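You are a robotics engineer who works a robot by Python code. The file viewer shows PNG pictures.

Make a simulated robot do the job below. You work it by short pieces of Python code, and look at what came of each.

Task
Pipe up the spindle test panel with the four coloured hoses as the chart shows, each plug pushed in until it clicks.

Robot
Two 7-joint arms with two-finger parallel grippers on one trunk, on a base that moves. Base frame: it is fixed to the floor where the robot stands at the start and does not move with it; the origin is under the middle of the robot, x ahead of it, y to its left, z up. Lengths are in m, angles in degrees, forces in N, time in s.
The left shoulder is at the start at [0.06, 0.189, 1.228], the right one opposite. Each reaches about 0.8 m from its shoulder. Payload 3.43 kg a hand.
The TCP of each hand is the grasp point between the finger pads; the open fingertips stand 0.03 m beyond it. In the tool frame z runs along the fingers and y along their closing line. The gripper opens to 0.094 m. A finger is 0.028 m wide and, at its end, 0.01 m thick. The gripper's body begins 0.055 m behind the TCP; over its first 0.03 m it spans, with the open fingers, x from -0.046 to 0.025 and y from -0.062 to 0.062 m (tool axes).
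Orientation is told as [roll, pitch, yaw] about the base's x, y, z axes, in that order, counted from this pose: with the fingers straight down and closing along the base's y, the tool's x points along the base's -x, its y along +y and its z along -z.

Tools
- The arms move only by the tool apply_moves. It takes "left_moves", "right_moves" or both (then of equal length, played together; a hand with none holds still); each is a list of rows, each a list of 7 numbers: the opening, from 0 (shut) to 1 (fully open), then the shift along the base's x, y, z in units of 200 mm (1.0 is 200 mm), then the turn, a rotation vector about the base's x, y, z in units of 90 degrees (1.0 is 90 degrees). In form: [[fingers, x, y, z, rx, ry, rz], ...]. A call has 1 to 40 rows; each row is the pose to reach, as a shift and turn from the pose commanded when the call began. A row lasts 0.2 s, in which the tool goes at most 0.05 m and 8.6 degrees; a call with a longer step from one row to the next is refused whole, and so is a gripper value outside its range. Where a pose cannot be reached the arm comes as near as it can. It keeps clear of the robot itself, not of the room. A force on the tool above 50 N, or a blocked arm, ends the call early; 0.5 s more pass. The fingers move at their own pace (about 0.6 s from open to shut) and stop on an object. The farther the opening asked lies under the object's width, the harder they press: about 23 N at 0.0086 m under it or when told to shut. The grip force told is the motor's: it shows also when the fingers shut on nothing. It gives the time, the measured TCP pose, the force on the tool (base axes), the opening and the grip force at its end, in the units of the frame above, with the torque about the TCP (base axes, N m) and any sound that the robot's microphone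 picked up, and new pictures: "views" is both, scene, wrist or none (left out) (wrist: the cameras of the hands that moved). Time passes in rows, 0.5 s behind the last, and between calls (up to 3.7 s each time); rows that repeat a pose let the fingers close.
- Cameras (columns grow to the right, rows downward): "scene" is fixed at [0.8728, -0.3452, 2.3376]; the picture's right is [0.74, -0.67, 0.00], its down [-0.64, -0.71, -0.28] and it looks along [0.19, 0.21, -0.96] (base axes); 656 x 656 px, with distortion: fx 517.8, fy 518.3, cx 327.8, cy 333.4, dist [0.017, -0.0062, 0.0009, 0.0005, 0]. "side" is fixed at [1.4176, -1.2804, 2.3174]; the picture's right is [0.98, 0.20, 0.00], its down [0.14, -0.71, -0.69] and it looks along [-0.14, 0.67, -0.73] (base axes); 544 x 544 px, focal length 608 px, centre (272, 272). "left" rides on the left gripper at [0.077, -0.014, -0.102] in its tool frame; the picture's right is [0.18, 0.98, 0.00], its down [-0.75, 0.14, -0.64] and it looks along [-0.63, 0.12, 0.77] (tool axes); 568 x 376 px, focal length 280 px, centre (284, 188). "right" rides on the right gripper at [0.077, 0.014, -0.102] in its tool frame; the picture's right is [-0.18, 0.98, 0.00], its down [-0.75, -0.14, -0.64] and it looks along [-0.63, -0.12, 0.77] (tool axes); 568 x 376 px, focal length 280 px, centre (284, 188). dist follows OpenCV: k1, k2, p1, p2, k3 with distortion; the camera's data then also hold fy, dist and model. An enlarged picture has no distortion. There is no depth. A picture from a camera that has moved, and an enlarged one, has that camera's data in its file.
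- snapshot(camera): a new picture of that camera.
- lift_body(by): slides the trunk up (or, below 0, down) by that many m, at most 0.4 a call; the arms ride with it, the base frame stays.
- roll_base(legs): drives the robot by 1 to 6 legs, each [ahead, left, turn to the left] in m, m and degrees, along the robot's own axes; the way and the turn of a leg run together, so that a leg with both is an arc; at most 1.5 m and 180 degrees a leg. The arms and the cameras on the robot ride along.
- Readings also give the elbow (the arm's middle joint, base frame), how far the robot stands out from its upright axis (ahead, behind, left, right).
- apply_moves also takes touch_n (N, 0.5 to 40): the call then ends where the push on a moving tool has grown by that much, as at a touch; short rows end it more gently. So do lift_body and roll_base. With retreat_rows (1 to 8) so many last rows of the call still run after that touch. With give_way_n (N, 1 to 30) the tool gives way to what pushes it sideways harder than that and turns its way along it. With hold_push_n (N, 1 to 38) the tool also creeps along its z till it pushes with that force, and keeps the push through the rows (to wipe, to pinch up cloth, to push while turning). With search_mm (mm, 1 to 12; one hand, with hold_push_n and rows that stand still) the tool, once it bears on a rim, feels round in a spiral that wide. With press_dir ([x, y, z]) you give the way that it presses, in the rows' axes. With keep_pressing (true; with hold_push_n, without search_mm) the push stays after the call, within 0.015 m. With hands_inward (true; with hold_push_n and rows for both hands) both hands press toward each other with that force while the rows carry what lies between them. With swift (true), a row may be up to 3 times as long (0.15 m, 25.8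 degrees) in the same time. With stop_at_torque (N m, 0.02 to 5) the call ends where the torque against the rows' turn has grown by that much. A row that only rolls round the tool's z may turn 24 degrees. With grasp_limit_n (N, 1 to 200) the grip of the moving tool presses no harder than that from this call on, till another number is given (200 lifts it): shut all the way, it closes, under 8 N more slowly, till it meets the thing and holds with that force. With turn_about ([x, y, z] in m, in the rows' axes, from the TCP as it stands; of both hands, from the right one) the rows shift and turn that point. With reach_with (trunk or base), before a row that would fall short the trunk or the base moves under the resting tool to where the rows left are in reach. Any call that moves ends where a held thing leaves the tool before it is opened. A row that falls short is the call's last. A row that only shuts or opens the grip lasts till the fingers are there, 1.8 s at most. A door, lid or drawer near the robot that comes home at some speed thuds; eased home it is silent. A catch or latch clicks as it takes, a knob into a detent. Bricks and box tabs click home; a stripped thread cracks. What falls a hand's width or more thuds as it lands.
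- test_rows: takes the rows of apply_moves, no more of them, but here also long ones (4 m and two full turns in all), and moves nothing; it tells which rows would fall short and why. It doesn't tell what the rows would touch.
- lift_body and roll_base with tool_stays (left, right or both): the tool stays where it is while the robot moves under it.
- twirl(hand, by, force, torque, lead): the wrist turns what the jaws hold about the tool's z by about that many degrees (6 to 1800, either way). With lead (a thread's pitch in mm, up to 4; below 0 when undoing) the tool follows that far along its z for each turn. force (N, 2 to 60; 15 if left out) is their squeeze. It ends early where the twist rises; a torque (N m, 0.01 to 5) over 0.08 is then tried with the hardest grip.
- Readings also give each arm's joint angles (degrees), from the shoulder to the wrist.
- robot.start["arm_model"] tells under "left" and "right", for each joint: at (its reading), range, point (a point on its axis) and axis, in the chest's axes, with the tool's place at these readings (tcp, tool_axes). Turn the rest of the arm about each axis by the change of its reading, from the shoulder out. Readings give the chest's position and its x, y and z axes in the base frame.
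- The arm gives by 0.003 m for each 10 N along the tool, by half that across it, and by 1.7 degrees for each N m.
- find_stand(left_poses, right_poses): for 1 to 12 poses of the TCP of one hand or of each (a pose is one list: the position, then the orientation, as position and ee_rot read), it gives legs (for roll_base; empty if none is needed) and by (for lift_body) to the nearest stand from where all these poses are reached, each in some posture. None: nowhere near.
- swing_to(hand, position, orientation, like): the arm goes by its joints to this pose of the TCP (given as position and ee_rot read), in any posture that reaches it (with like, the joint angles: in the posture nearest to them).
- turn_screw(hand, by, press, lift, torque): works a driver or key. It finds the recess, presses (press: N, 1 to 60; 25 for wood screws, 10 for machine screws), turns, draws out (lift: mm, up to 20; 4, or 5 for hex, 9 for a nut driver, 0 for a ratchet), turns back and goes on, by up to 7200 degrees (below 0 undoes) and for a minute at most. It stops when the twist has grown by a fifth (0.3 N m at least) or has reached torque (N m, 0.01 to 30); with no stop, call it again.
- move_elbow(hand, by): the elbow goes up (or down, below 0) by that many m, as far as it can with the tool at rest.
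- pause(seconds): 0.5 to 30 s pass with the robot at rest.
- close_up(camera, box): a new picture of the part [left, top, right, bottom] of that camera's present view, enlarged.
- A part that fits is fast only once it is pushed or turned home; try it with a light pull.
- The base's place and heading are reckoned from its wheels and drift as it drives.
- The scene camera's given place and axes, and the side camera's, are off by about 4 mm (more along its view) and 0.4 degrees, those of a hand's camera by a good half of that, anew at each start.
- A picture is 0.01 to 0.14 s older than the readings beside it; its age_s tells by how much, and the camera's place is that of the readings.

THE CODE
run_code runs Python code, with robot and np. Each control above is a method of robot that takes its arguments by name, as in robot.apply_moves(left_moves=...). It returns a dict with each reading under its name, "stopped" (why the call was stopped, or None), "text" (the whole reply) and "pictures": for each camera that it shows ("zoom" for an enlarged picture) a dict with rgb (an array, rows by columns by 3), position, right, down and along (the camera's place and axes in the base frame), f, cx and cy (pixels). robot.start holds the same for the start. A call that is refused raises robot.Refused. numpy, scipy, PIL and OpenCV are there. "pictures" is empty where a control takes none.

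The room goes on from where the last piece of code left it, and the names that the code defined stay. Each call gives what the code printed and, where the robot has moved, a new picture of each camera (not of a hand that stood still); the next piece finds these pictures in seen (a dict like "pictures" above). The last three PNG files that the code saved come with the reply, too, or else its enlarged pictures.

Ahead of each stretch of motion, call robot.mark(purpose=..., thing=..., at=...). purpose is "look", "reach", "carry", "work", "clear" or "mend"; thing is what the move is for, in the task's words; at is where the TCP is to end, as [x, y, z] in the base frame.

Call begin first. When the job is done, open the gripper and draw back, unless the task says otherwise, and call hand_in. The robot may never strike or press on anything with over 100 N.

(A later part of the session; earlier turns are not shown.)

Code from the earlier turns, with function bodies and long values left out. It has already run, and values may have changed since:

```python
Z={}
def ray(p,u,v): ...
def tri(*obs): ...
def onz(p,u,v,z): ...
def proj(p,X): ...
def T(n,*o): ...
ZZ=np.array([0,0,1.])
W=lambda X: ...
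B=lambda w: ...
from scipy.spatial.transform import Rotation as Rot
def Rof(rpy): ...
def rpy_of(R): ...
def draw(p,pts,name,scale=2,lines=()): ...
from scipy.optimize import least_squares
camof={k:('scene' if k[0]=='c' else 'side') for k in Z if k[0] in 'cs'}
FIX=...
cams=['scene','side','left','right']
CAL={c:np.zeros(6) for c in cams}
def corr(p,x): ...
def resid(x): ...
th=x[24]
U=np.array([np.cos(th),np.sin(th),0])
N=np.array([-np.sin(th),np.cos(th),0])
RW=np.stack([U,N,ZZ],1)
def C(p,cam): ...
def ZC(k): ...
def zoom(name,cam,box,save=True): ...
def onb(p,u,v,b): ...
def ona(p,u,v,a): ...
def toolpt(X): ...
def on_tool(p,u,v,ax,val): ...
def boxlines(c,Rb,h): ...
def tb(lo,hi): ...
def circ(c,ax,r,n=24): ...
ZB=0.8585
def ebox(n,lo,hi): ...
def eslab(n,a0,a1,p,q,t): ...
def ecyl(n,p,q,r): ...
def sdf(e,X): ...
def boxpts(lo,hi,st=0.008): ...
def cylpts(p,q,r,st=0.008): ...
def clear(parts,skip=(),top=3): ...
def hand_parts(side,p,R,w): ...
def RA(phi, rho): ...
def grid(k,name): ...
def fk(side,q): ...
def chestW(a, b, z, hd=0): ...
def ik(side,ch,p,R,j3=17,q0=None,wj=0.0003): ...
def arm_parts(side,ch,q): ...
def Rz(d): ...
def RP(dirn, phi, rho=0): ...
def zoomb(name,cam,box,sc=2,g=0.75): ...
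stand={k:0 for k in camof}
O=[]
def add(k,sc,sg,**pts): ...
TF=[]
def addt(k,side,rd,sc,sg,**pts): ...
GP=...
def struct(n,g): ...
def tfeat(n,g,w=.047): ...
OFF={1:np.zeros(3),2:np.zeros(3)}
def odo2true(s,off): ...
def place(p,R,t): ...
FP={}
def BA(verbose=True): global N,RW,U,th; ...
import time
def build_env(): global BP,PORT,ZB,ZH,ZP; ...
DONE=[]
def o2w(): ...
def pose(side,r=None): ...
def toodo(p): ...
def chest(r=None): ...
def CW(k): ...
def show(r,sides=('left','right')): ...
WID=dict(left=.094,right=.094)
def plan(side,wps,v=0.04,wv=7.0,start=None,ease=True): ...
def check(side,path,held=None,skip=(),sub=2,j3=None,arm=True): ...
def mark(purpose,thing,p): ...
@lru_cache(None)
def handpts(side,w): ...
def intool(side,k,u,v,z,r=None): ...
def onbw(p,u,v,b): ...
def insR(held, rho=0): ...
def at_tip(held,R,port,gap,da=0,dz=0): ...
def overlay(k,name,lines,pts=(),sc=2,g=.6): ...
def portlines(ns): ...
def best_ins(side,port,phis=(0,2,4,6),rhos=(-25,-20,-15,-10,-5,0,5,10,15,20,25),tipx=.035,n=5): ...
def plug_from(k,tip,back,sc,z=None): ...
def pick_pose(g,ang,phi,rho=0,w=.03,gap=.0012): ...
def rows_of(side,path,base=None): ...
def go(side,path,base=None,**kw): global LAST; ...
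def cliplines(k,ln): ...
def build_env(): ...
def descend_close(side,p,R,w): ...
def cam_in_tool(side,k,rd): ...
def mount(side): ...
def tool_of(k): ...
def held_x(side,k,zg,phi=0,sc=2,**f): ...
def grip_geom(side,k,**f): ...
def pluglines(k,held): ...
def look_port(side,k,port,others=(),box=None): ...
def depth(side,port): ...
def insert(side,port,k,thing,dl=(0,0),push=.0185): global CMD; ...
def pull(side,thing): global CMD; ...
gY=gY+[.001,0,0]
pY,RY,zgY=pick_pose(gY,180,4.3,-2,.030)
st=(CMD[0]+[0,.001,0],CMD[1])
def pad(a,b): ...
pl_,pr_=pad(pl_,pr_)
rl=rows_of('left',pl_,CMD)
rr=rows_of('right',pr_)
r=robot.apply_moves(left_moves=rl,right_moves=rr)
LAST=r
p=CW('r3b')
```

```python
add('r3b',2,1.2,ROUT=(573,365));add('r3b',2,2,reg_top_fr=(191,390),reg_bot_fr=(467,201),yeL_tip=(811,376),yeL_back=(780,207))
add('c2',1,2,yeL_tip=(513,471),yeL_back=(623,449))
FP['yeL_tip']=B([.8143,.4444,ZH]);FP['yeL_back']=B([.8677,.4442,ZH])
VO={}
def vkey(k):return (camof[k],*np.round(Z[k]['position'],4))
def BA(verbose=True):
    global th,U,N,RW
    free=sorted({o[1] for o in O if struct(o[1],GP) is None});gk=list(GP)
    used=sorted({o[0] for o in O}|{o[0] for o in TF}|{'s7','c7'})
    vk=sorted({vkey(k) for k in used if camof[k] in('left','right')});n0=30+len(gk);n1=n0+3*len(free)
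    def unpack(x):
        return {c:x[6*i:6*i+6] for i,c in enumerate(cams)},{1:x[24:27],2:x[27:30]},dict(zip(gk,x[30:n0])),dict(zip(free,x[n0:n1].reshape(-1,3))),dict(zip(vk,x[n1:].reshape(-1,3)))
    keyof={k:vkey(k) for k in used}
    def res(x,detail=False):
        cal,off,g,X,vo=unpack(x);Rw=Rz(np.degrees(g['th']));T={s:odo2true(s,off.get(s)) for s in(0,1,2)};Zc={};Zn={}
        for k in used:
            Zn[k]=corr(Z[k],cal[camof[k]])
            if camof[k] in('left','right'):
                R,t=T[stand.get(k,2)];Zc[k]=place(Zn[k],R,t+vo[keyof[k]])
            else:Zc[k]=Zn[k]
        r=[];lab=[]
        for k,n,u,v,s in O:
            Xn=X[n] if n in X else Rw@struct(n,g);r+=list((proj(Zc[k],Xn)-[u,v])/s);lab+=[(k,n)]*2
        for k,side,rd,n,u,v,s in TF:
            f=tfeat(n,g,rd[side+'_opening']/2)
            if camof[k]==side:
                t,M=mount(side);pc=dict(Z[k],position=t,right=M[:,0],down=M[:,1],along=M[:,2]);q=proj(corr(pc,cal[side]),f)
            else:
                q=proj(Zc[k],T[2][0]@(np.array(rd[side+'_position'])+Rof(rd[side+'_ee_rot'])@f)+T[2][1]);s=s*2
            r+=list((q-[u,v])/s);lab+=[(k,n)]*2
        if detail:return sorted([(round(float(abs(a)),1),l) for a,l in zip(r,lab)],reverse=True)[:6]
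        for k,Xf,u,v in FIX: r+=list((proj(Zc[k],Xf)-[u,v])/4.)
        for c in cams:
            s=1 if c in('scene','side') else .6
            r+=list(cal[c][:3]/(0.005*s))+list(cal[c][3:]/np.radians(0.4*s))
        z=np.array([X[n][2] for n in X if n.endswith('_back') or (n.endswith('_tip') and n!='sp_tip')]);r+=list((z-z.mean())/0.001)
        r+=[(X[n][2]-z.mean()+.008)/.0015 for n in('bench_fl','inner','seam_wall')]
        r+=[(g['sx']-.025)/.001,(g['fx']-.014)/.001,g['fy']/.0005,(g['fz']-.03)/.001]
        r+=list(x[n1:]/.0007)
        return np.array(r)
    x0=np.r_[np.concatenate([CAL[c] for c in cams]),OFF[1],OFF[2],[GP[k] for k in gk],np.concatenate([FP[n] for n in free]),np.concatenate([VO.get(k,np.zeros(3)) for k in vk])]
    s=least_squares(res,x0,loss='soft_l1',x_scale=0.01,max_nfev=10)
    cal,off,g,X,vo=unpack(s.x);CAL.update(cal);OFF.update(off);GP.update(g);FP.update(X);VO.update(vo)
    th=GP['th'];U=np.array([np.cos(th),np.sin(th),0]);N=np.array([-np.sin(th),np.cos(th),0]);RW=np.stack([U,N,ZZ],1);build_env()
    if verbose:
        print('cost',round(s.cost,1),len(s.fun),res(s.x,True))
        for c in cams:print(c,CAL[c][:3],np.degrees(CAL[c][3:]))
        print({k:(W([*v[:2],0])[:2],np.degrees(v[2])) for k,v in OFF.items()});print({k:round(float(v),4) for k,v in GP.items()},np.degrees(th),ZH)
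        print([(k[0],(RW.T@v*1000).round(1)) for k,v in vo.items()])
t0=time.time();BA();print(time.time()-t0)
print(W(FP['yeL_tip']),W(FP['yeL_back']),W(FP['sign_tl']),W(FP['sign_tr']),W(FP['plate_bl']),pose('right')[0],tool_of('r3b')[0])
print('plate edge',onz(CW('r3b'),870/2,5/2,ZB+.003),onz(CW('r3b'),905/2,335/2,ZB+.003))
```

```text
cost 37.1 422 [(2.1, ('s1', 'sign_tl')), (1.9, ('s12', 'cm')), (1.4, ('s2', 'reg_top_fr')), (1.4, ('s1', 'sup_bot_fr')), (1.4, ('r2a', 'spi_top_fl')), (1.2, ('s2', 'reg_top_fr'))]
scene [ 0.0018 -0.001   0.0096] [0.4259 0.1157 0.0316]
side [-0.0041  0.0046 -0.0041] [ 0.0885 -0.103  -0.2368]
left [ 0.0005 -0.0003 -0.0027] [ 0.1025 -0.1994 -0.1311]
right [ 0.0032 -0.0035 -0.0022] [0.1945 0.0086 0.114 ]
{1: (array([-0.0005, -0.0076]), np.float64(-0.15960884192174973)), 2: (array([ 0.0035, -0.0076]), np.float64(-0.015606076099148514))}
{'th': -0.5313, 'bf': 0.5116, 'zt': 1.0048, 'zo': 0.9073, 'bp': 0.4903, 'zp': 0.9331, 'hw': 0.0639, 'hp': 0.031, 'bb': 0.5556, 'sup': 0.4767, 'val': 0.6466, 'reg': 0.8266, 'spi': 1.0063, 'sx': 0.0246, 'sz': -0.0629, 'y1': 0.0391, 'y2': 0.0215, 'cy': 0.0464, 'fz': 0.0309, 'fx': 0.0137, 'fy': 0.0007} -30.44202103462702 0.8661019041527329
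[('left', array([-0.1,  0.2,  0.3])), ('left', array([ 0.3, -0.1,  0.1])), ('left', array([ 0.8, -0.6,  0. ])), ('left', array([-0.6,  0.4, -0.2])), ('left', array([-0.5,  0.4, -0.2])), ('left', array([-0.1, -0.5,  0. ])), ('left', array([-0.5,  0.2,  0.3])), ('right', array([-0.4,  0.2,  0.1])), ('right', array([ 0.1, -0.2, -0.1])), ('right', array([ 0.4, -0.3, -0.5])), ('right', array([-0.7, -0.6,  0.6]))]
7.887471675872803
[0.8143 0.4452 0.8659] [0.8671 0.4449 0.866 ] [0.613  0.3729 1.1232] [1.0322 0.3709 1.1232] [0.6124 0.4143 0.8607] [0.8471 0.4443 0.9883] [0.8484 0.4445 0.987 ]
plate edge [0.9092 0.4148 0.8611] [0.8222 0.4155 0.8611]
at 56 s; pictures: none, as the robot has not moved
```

```python
def pose_r(side,r=None):
    r=r or LAST;A,t=o2w();return A@np.array(r[side+'_position'])+t,A@Rof(r[side+'_ee_rot'])
_cache={}
def pose(side,r=None):
    if r is not None and r is not LAST:return pose_r(side,r)
    key=(side,LAST['time_s'])
    if key not in _cache:_cache[key]=robot.snapshot(camera=side)['pictures'][side]
    Z['_t']=_cache[key];camof['_t']=side;p1,R1=tool_of('_t');p2,R2=pose_r(side)
    return (p1+p2)/2,Rot.from_rotvec(.5*Rot.from_matrix(R1@R2.T).as_rotvec()).as_matrix()@R2
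gY=np.array([.8143+.036,.4452,ZH]);pY,RY,zgY=pick_pose(gY,180,4.3,-2,.030);print(pY,zgY)
path=plan('right',[(pY+[0,0,.025],RY,.03)],v=.03);check('right',path)
r=go('right',path)
r=descend_close('right',pY,RY,.030)
zoomb('r4a','right',[190,100,390,232])
```

```text
[0.8484 0.4443 0.8911] 0.02503475848075449
4 rows; end q [-22.  66.  22.  82. -26.  11. -42.] gamma 80 [(15.6, 3, 'wrist', 'sign'), (16.0, 2, 'fing', 'port_ROUT')]
t 56.8 stopped None chest [0.7889 0.022  1.3473]
right [0.8497 0.4447 0.9174] x [0.997 0.002 0.078] z [ 0.078  0.032 -0.996] F [ 0.7  0.3 -1.1] T [-0.02  0.03 -0.01] open 0.0302 0.1 q [-22.1, 64.4, 25.1, 80.6, -26.1, 10.9, -42.3]
  > right joints allow a turn about the tool's z of: [230.0, -140.0]
4 rows; end q [-22.  70.  25.  75. -26.  11. -42.] gamma 80 [(4.5, 3, 'body', 'port_ROUT'), (5.9, 3, 'fing', 'plate'), (12.9, 3, 'body', 'hex_ROUT'), (15.9, 0, 'fing', 'port_ROUT'), (15.9, 3, 'body', 'port_RIN'), (16.6, 0, 'wrist', 'sign'), (18.4, 3, 'body', 'hex_RIN')]
t 58.6 stopped stopped in row 4 (right hand): the force on the tool changed by as much as was asked; the commanded pose now lies on the row's line, as far along as the tool got chest [0.7889 0.0221 1.3473]
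right [0.8474 0.4431 0.8928] x [0.997 0.002 0.076] z [ 0.076  0.033 -0.997] F [ 0.5 -0.1  0.1] T [-0.02 -0.    0.  ] open 0.0302 0.1 q [-22.4, 69.0, 25.3, 76.2, -27.1, 10.5, -41.0]
  > right joints allow a turn about the tool's z of: [230.0, -140.0]
  > stopped in row 4 (right hand): the force on the tool changed by as much as was asked; the commanded pose now lies on the row's line, as far along as the tool got
at 59 s; pictures: scene, right, side, r4a.png
```

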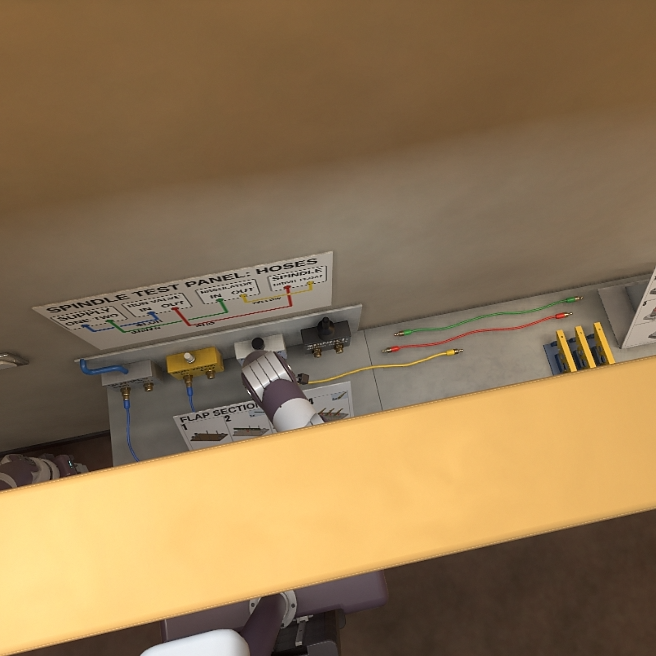

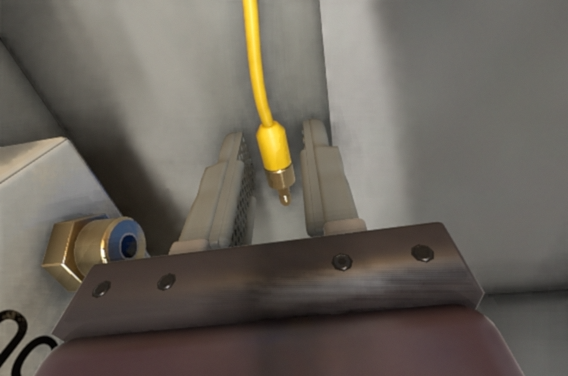

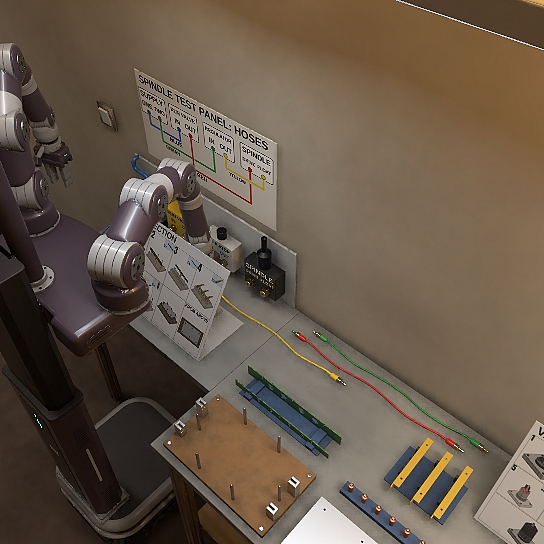

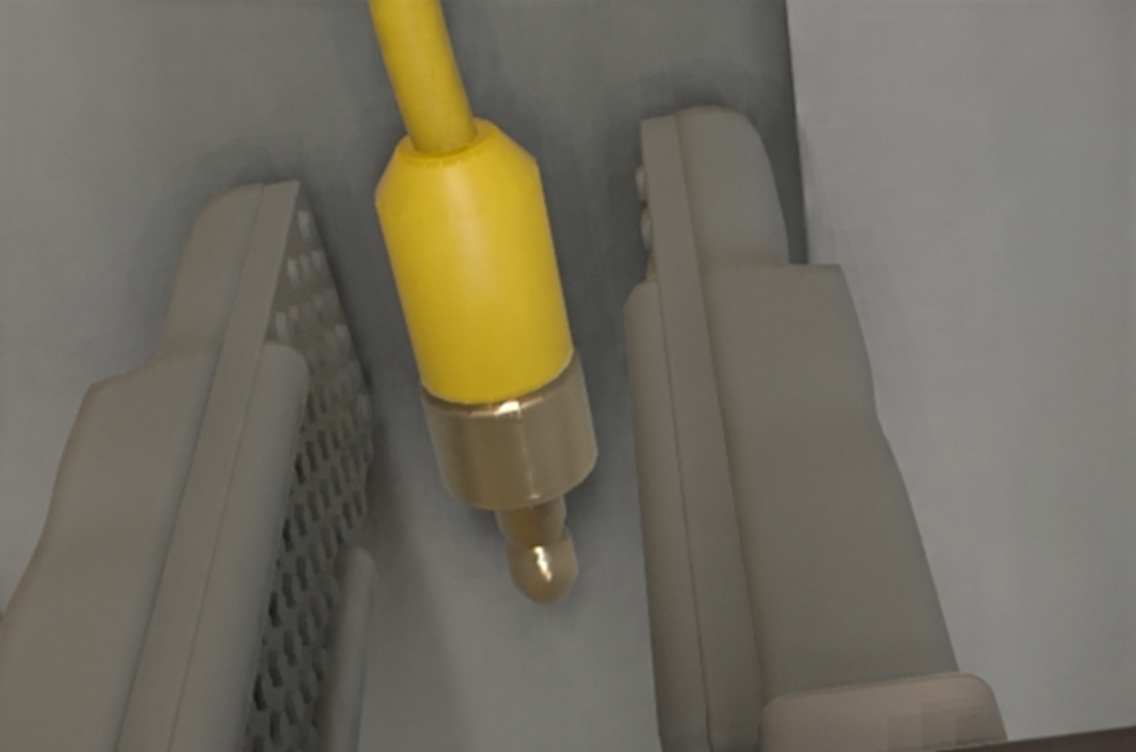

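```python
print(tool_of('r4a')[0],pose_r('right')[0],pose('right')[0])
Z['R4']=seen['right'];camof['R4']='right'
zoomb('r4b','right',[20,120,220,300],sc=1.5)
p=CW('r4a')
print(proj(p,W(FP['yeL_tip']))*2,proj(p,W(FP['yeL_back']))*2,proj(CW('r4b'),struct('ROUT',GP))*1.5)
P1,R1=tool_of('r4a')
for n,u,v,dz in[('col0',520,508,.008),('col1',492,404,.008),('back',445,163,.0045),('tip',546,603,.002)]:
    X=onz(p,u/2,v/2,ZH+dz);print(n,X,R1.T@(X-P1))
print(clear(hand_parts('right',*pose('right'),.03),top=6))
```

```text
[0.8471 0.4437 0.8927] [0.8477 0.4426 0.8929] [0.8474 0.4431 0.8928]
[555.8562 585.3115] [455.1206 123.7437] [416.4268 383.0572]
col0 [0.8307 0.4455 0.8741] [-0.0177 -0.0013  0.0174]
col1 [0.8429 0.4459 0.8741] [-0.0056 -0.0016  0.0183]
back [0.8656 0.4457 0.8706] [ 0.0167 -0.0012  0.0236]
tip [0.8138 0.4462 0.8681] [-0.0351 -0.0019  0.0221]
[(2.9, 'fing', 'bench'), (4.6, 'fing', 'plate'), (6.5, 'body', 'port_ROUT'), (14.3, 'body', 'hex_ROUT'), (15.6, 'body', 'port_RIN'), (18.1, 'fing', 'port_ROUT')]
at 59 s; pictures: r4b.png
```

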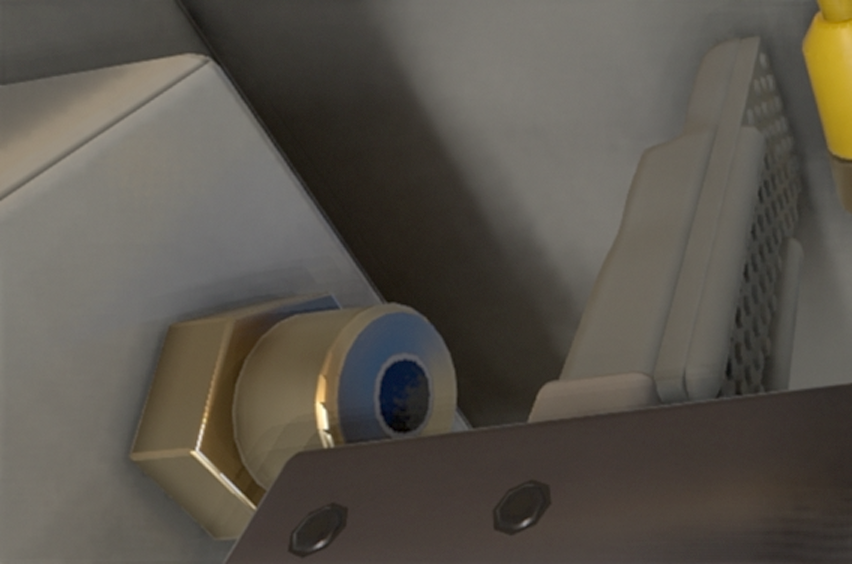

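```python
P0,Rc=pose('right')
path=[(P0+[.0005,.0016,0],Rc,.022),(P0+[.0005,.0016,0],Rc,.022),(P0+[.0005,.0016,-.0008],Rc,.022),(P0+[.0005,.0016,-.0016],Rc,.022)]
r=go('right',path,touch_n=4)
P0,Rc=pose('right')
r=go('right',[(P0,Rc,x) for x in(.014,0,0)])
zoomb('r5a','right',[190,100,390,232])
```

```text
t 60.1 stopped stopped in row 4 (right hand): the force on the tool changed by as much as was asked; the commanded pose now lies on the row's line, as far along as the tool got chest [0.789  0.0221 1.3473]
right [0.8479 0.4453 0.8914] x [ 0.997 -0.003  0.075] z [ 0.075  0.035 -0.997] F [-0.5  0.5  0. ] T [-0.01 -0.02 -0.01] open 0.0222 0.0 q [-22.2, 69.2, 24.9, 76.2, -26.7, 10.5, -41.3]
  > right joints allow a turn about the tool's z of: [230.0, -140.0]
  > stopped in row 4 (right hand): the force on the tool changed by as much as was asked; the commanded pose now lies on the row's line, as far along as the tool got
t 61.5 stopped None chest [0.7889 0.0221 1.3473]
right [0.8479 0.4451 0.8914] x [ 0.997 -0.004  0.078] z [ 0.078  0.036 -0.996] F [-0.2 -0.7 -1. ] T [0.   0.01 0.01] open 0.0149 20.3 q [-22.3, 68.9, 25.4, 76.0, -27.8, 10.5, -40.1]
  > left_mean force: [-0.15, 0.0, 0.03]
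  > right_mean force: [-0.21, 0.01, 0.25]
  > right joints allow a turn about the tool's z of: [230.0, -140.0]
at 62 s; pictures: scene, right, side, r5a.png
```

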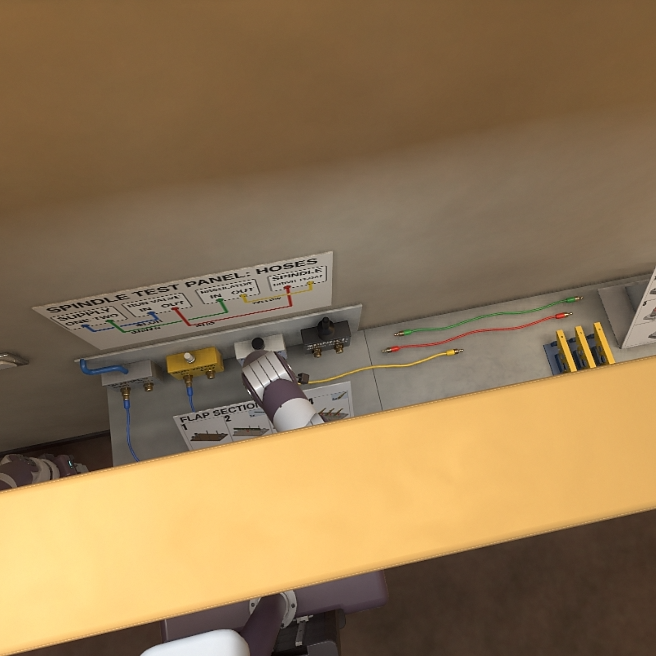

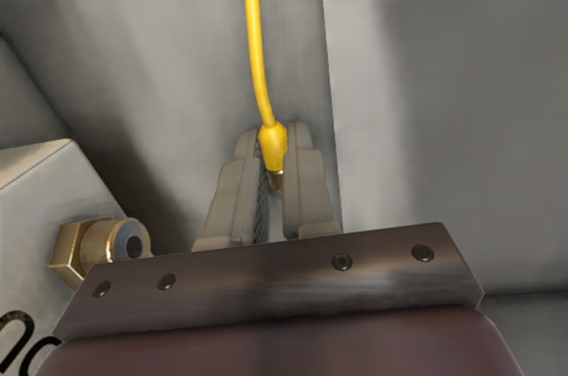

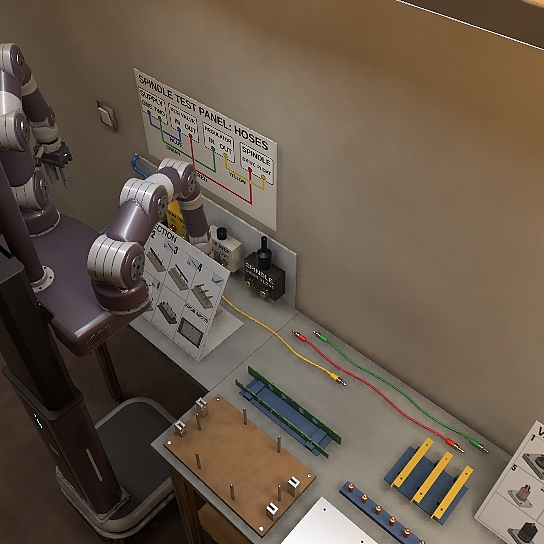

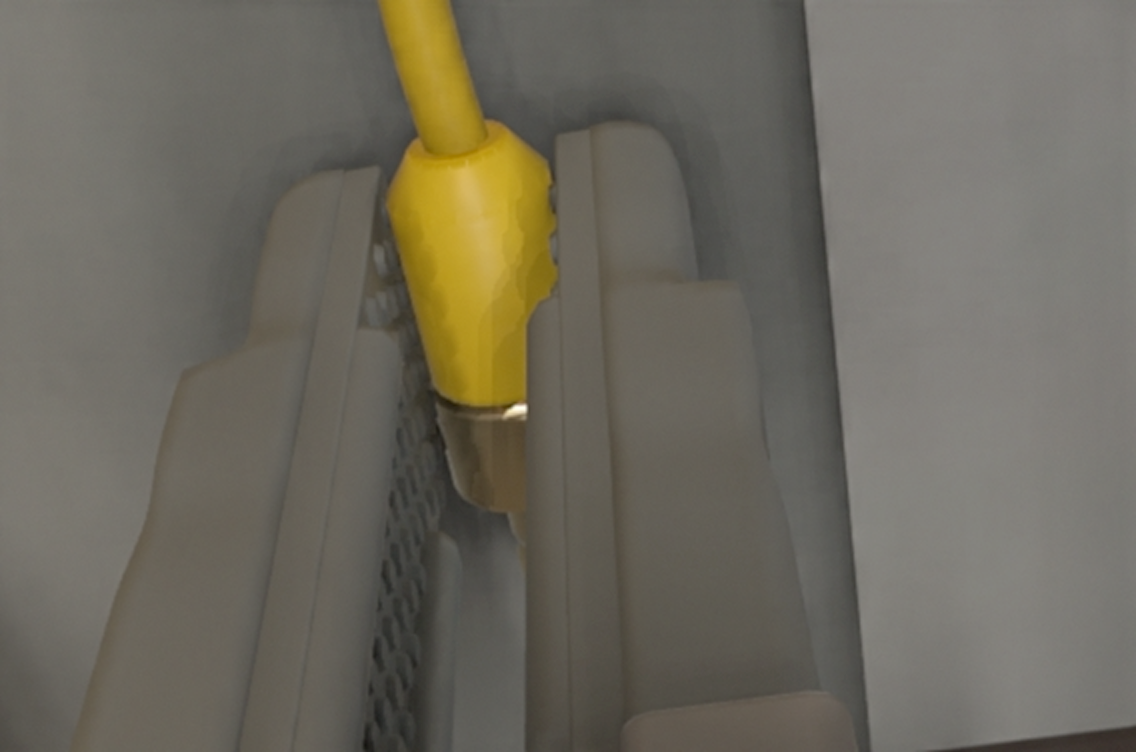

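```python
add('r4b',1.5,1.2,ROUT=(404,395));add('r4b',1.5,2,reg_bot_fr=(208,55));add('r4a',2,2,yeL_tip=(546,600),yeL_back=(441,136))
BA();HELD=grip_geom('right','r5a',col0=(515,513),col1=(495,407),back=(455,166))
phi=np.degrees(np.arctan2(-HELD[1][2],-HELD[1][0]))
HELD=held_x('right','r5a',.0247,phi,col0=(515,513),col1=(495,407),back=(455,166));print(HELD)
Ri=insR(HELD,10);pre=at_tip(HELD,Ri,'ROUT',.005);P0,Rc=pose('right')
path=plan('right',[(P0+[0,-.001,.03],Rc,0),([.856,.446,.952],RP(158,phi,0),0),([.866,.450,.958],RP(122,phi,6),0),(pre,Ri,0)],v=.025)
check('right',path,HELD,skip=(('fing','bench'),('plug','bench')));print(robot.test_rows(right_moves=rows_of('right',path))['text'])
```

```text
cost 38.9 433 [(2.1, ('s1', 'sign_tl')), (2.0, ('s12', 'cm')), (1.5, ('s1', 'sup_bot_fr')), (1.4, ('r2a', 'spi_top_fl')), (1.3, ('s2', 'reg_top_fr')), (1.2, ('s2', 'reg_top_fr'))]
scene [ 0.0016 -0.0007  0.01  ] [0.4486 0.1086 0.0097]
side [-0.0042  0.0049 -0.0032] [ 0.1117 -0.1012 -0.27  ]
left [ 0.0004 -0.0003 -0.0027] [ 0.0826 -0.1744 -0.1563]
right [ 0.0032 -0.0036 -0.0021] [0.167  0.0334 0.0958]
{1: (array([-0.0004, -0.0075]), np.float64(-0.15764998468182392)), 2: (array([ 0.0033, -0.0075]), np.float64(-0.02860038194345308))}
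{'th': -0.5309, 'bf': 0.5115, 'zt': 1.0049, 'zo': 0.9076, 'bp': 0.4902, 'zp': 0.9333, 'hw': 0.0639, 'hp': 0.031, 'bb': 0.5554, 'sup': 0.4768, 'val': 0.6467, 'reg': 0.8266, 'spi': 1.0062, 'sx': 0.0245, 'sz': -0.0628, 'y1': 0.0391, 'y2': 0.0215, 'cy': 0.0463, 'fz': 0.0308, 'fx': 0.0137, 'fy': 0.0006} -30.41611474374965 0.8663080596969236
[('left', array([-0.1,  0.2,  0.3])), ('left', array([ 0.3, -0.1,  0.1])), ('left', array([ 0.8, -0.7,  0. ])), ('left', array([-0.6,  0.5, -0.1])), ('left', array([-0.6,  0.5, -0.2])), ('left', array([-0.1, -0.4,  0.1])), ('left', array([-0.5,  0.3,  0.4])), ('right', array([-0.4,  0.2,  0.1])), ('right', array([ 0.1, -0.2, -0.1])), ('right', array([ 0.3, -0.2, -0.5])), ('right', array([ 0.4, -0.9, -0.9])), ('right', array([-0.8, -0.4,  0.8]))]
tip distances [0.0349 0.0348 0.0358]
phi 4.46 zg 0.0248 0.8907530250228277 0.8913765125114139 (array([-0.0351,  0.    ,  0.0221]), array([-0.997 ,  0.    , -0.0778]))
tip distances [0.0348 0.0347 0.0357]
(array([-0.035,  0.   ,  0.022]), array([-0.997 ,  0.    , -0.0778]))
16 rows; end q [-12.  59.  25.  82.  34.  20. -21.] gamma 76 [(5.0, 15, 'plug', 'port_ROUT'), (6.4, 7, 'body', 'blk_reg'), (7.7, 15, 'cam', 'sign'), (10.8, 0, 'body', 'port_ROUT'), (11.2, 12, 'box', 'blk_reg'), (14.0, 0, 'fing', 'plate'), (15.1, 0, 'body', 'hex_ROUT'), (17.1, 1, 'wrist', 'sign'), (17.3, 15, 'plug', 'hex_ROUT')]
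every row is in reach
at 62 s; pictures: scene, side
```

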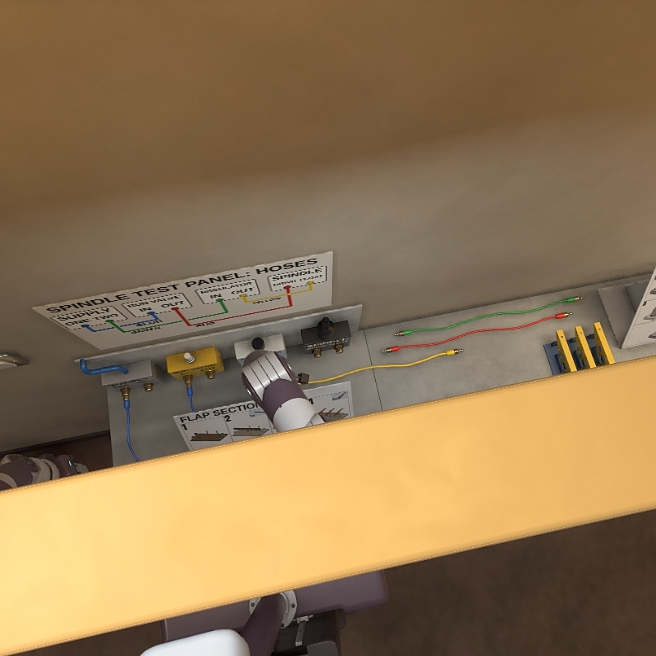

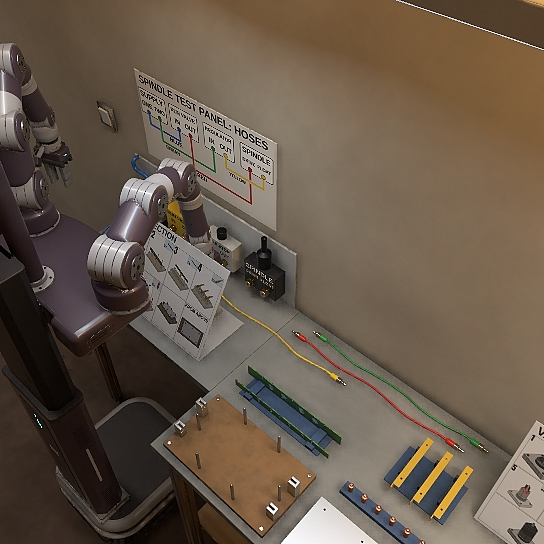

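```python
path=plan('right',[(P0+[0,-.001,.03],Rc,0),([.855,.444,.955],RP(160,phi,0),0),([.864,.447,.962],RP(124,phi,4),0),(pre,Ri,0)],v=.025)
check('right',path,HELD,skip=(('fing','bench'),('plug','bench')))
mark('carry','yellow hose plug to REGULATOR OUT',pre)
r=go('right',path)
look_port('right','r6a','ROUT',['RIN'])
```

```text
16 rows; end q [-12.  59.  25.  82.  34.  20. -21.] gamma 76 [(5.0, 11, 'cam', 'sign'), (5.0, 15, 'plug', 'port_ROUT'), (10.9, 0, 'body', 'port_ROUT'), (11.7, 6, 'body', 'blk_reg'), (12.5, 15, 'box', 'blk_reg'), (14.0, 0, 'fing', 'plate'), (15.1, 0, 'body', 'hex_ROUT'), (17.0, 1, 'wrist', 'sign'), (17.3, 15, 'plug', 'hex_ROUT')]
t 65.0 stopped None chest [0.7892 0.022  1.3473]
right [0.8626 0.4511 0.958 ] x [ 0.016 -0.997  0.072] z [-0.17  -0.074 -0.983] F [ 0.5  1.3 -0.2] T [-0.02 -0.    0.03] open 0.0149 20.6 q [-11.8, 58.0, 25.3, 83.3, 34.8, 18.6, -22.2]
  > right joints allow a turn about the tool's z of: [200.0, -160.0]
tip-port [ 0.0009 -0.0053  0.0002] axis [-0.0028  1.      0.0034] {'ROUT': array([482., 504.]), 'RIN': array([941., 391.])}
at 65 s; pictures: scene, right, side, r6a.png, o1.png
```

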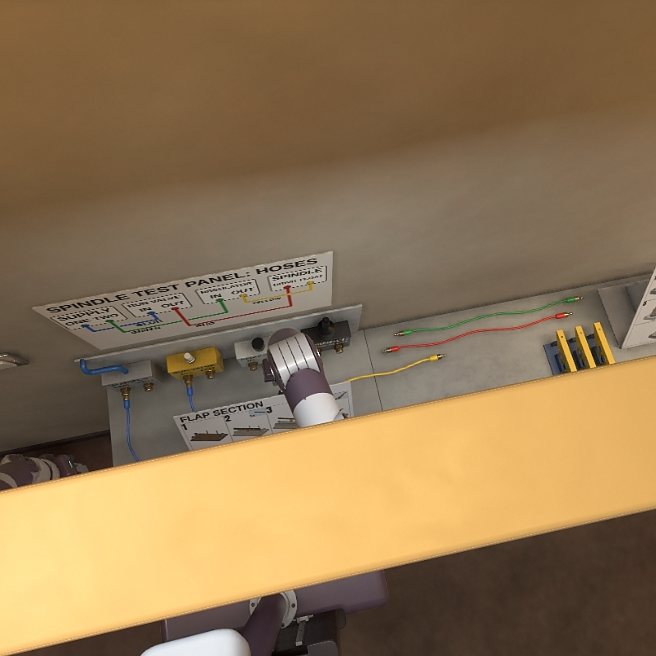

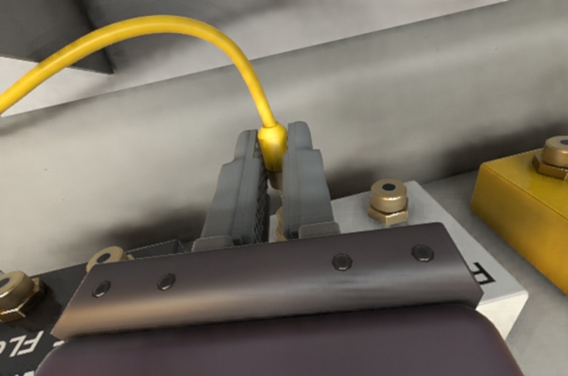

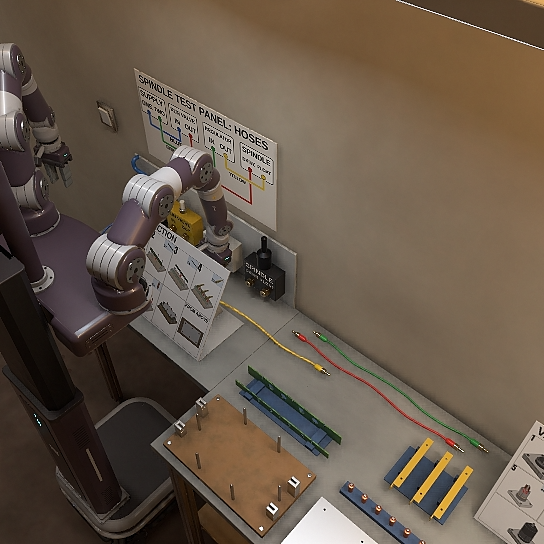

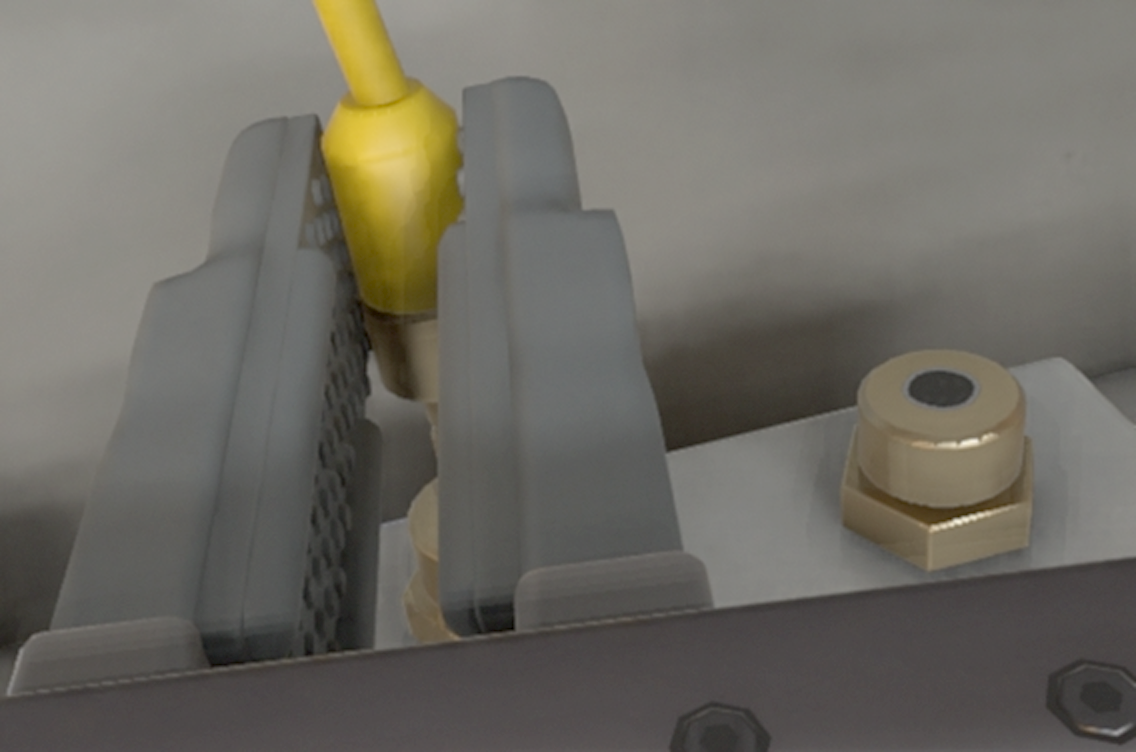

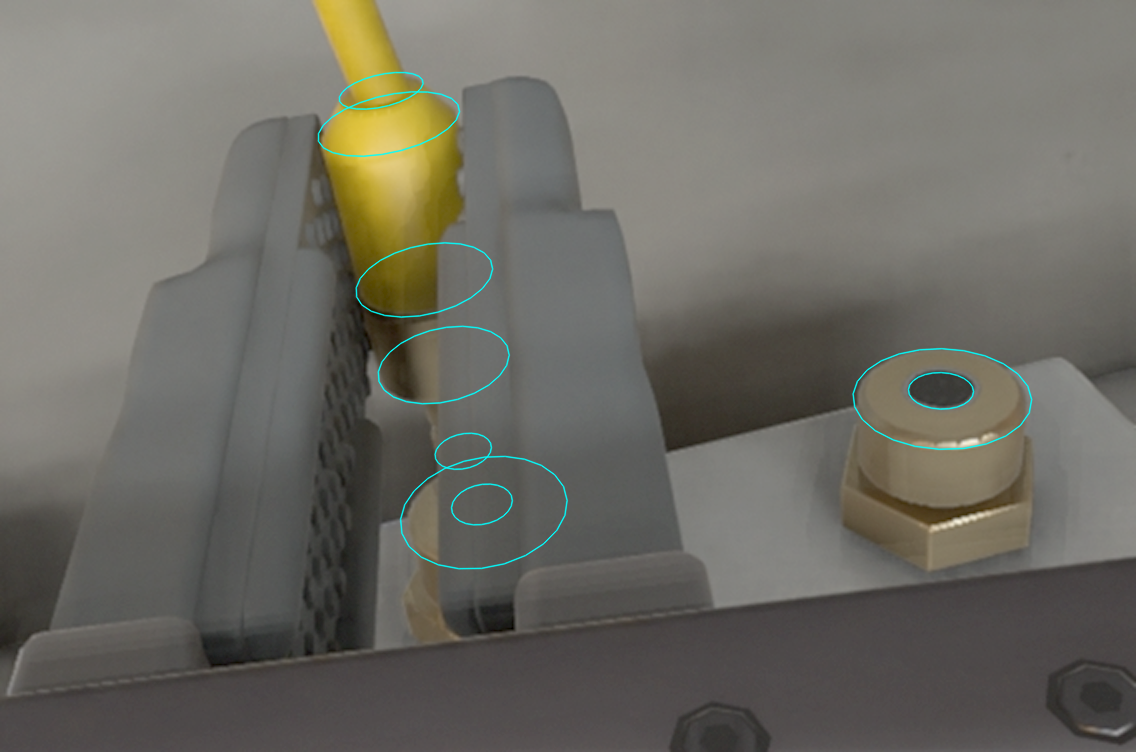

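```python
add('r6a',2,1.2,RIN=(941,388));add('r6a',2,2,reg_bot_fl=(1064,356))
r=insert('right','ROUT','r6a','yellow hose plug into REGULATOR OUT')
zoomb('r7a','right',[190,100,390,232])
```

```text
t 66.5 stopped None chest [0.7887 0.0204 1.3472]
right [0.8629 0.4661 0.9582] x [ 0.019 -0.997  0.076] z [-0.169 -0.078 -0.982] F [-0.4 -3.9  0.9] T [-0.03  0.02  0.08] open 0.0149 20.3 q [-11.5, 60.6, 22.3, 81.1, 30.3, 21.1, -18.0]
  > right joints allow a turn about the tool's z of: [190.0, -160.0]
depth [0.0009 0.0091 0.0006]
t 68.6 stopped None chest [0.7882 0.0183 1.3471]
right [0.8617 0.4763 0.9578] x [ 0.02  -0.995  0.095] z [-0.17  -0.097 -0.981] F [ -1.7 -16.2   0.2] T [-0.4   0.03  0.16] open 0.0148 20.2 q [-11.1, 63.6, 19.4, 78.0, 26.0, 24.9, -13.9]
  > right joints allow a turn about the tool's z of: [190.0, -160.0]
  > heard: snap
depth [-0.0004  0.0188 -0.0003]
at 69 s; pictures: scene, right, side, r7a.png
```

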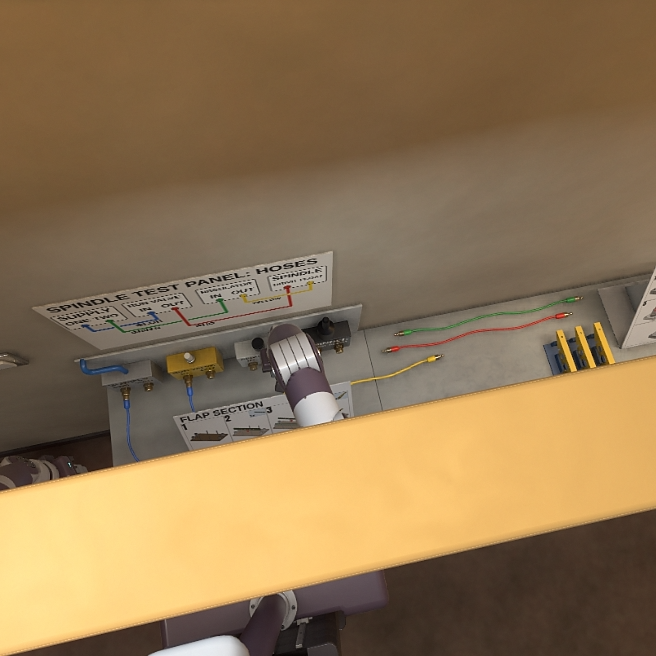

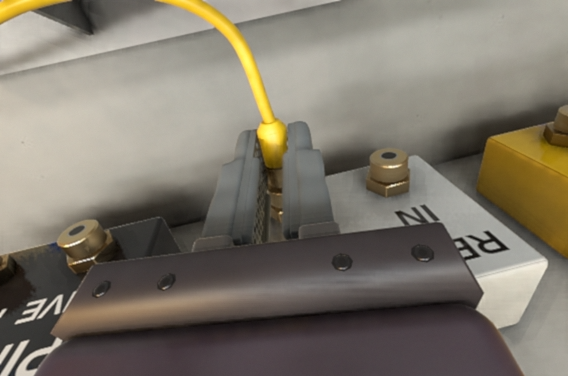

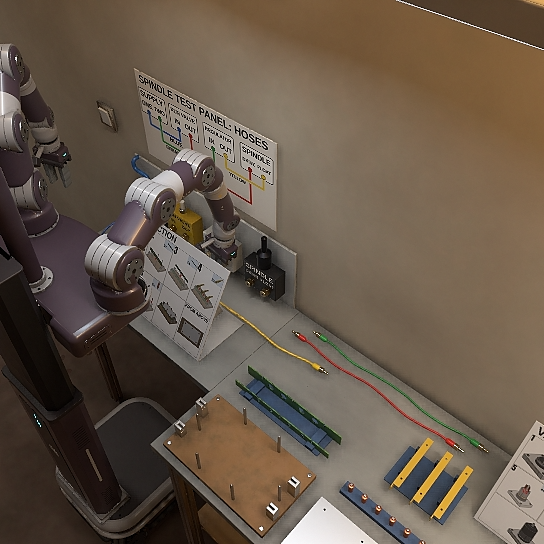

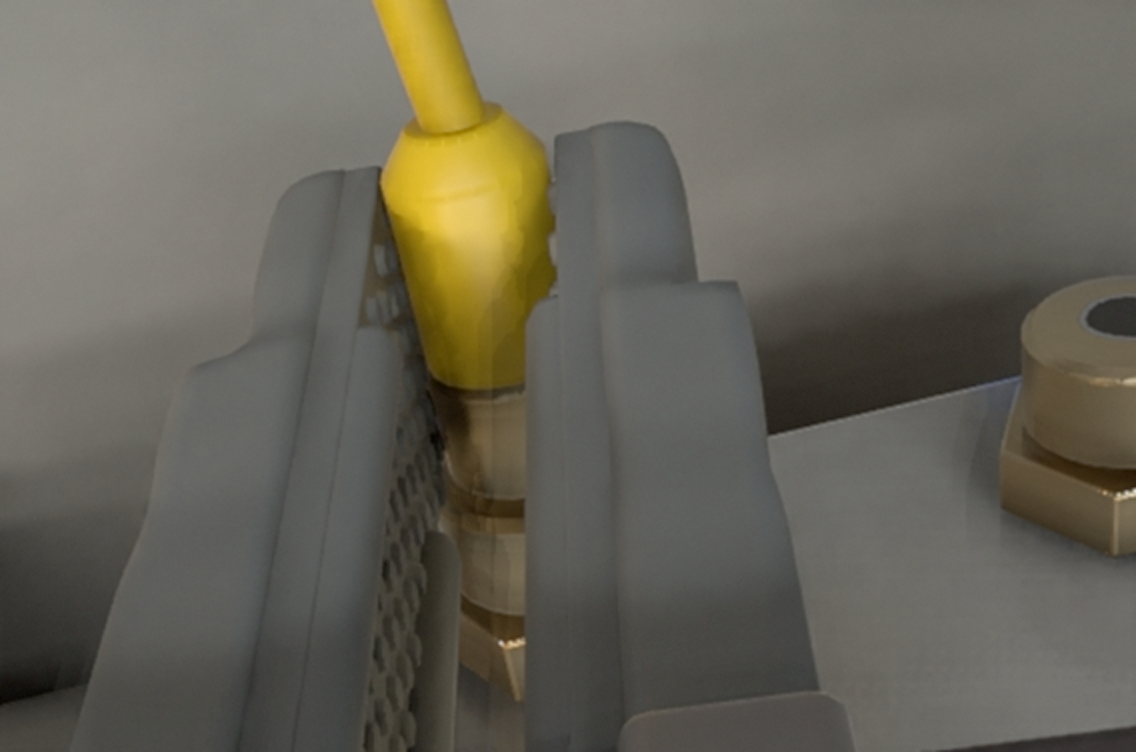

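```python
r=pull('right','light pull on the yellow plug in REGULATOR OUT')
DONE.append('ROUT');build_env()
zoomb('c12','scene',[340,300,460,420],sc=1.5)
```

```text
t 69.8 stopped None chest [0.7885 0.0225 1.3477]
right [0.8617 0.4759 0.9572] x [ 0.019 -0.997  0.073] z [-0.17  -0.075 -0.983] F [-1.9  2.7 -1.6] T [-0.1  -0.01  0.07] open 0.0148 20.0 q [-11.2, 61.8, 21.2, 79.6, 28.8, 22.2, -16.6]
  > left_mean force: [-0.11, -0.26, 0.07]
  > right_mean force: [-0.6, 3.17, -2.01]
  > right joints allow a turn about the tool's z of: [190.0, -160.0]
moved [ 0.0001 -0.0004 -0.0006] mean F [-2.1  2.4 -2. ]
at 70 s; pictures: scene, side, c12.png
```

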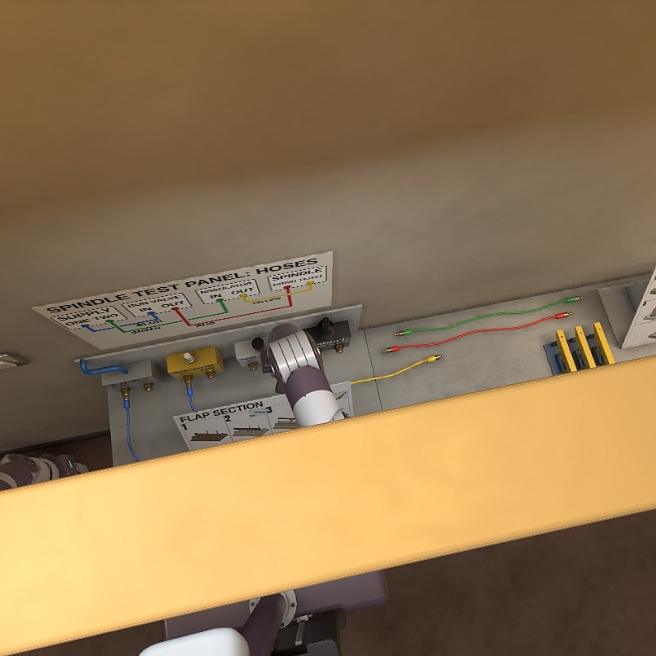

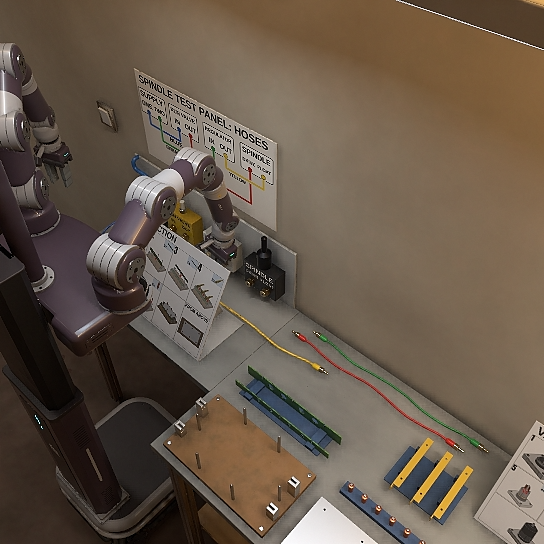

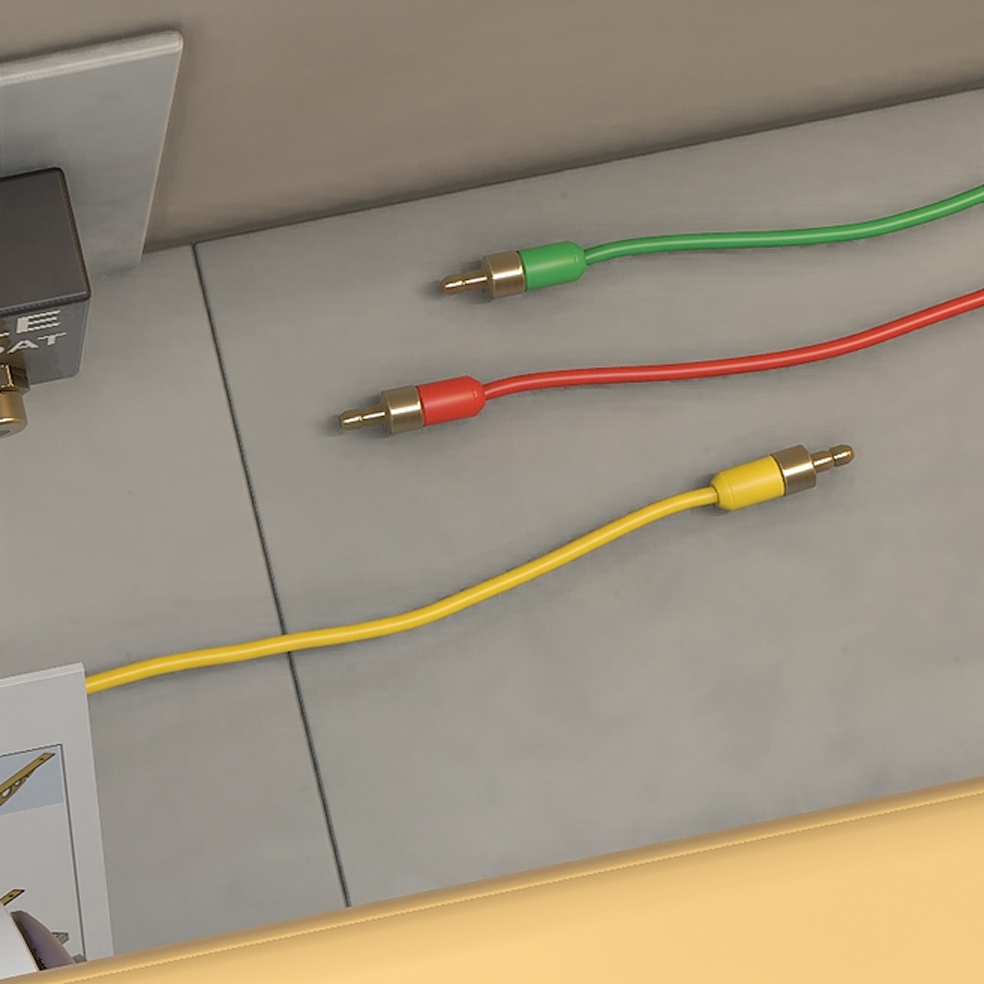

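```python
def pull(side,thing):
    global CMD
    P0,Rc=pose(side);F=(o2w()[0]@LAST[side+'_ft_force'])[1];d=-F/1900+.0055
    mark('work',thing,P0)
    r=go(side,[(P0-[0,d*s,0],Rc,0) for s in(.3,.6,.85,1,1,1)]);P1,R1=pose(side)
    F1=o2w()[0]@r[side+'_mean force'];print('moved',P1-P0,'mean F',F1.round(1))
    CMD=(P1-[0,F1[1]/1900,0],R1);return r
def pick_pose(g,ang,phi,rho=0,w=.03,gap=.0022):
    R=RP(ang,phi,rho)
    tips=np.array([[sx*.014,sy*(w/2+.008),.03] for sx in(-1,1) for sy in(-1,1)])@R.T
    z=ZB+gap-tips[:,2].min();zg=(g[2]-z)/R[2,2];return g-R[:,2]*zg,R,zg
gR,angR=plug_from('c12',(339,421),(485,392),1.5);gR[0]+=.001
plug_from('c12',(854,453),(716,495),1.5);plug_from('c12',(443,286),(585,256),1.5)
for u,v in[(90,684),(290,643),(410,620),(560,560)]:print(onz(CW('c12'),u/1.5,v/1.5,ZB+.003))
pR,RR,zgR=pick_pose(gR,angR,4.5,0,.032);print(pR,zgR)
WID['right']=.032;st=(CMD[0],CMD[1])
path=[(st[0],st[1],.032)]*2+plan('right',[(st[0]+[.005,-.010,.021],RP(96,4.5,9),.032),([.89,.454,.99],RP(135,4.5,3),.032),([.98,.447,1.0],RP(170,4.5,0),.032),([1.12,.46,.985],RR,.032),(pR+[0,0,.035],RR,.032)],start=st,v=.038)
check('right',path,skip=(('fing','plug_ROUT'),('fing','port_ROUT')));print(robot.test_rows(right_moves=rows_of('right',path,CMD))['text'])
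```

```text
tip [1.1617 0.486  0.8663] back [1.215  0.4858 0.8663] L 0.0533 dir 179.8 grip [1.197  0.4859 0.8663]
tip [1.3377 0.4377 0.8663] back [1.2859 0.4328 0.8663] L 0.052 dir 5.4 grip [1.3032 0.4344 0.8663]
tip [1.2098 0.527  0.8663] back [1.2624 0.5276 0.8663] L 0.0526 dir -179.4 grip [1.2447 0.5274 0.8663]
[1.0552 0.4123 0.8613]
[1.1271 0.4124 0.8613]
[1.1702 0.4118 0.8613]
[1.2271 0.4221 0.8613]
[1.196  0.4859 0.8915] 0.025283889144344335
22 rows; end q [  27.   71.   21.   63.  -10.   23. -107.] gamma 65 [(2.4, 6, 'cam', 'sign'), (7.3, 0, 'body', 'blk_reg'), (9.0, 0, 'box', 'blk_reg'), (12.1, 15, 'body', 'spindle'), (12.4, 0, 'body', 'knob'), (13.4, 0, 'box', 'knob'), (14.9, 0, 'fing', 'hex_ROUT'), (17.2, 0, 'fing', 'blk_reg')]
every row is in reach
at 70 s; pictures: scene, side
```

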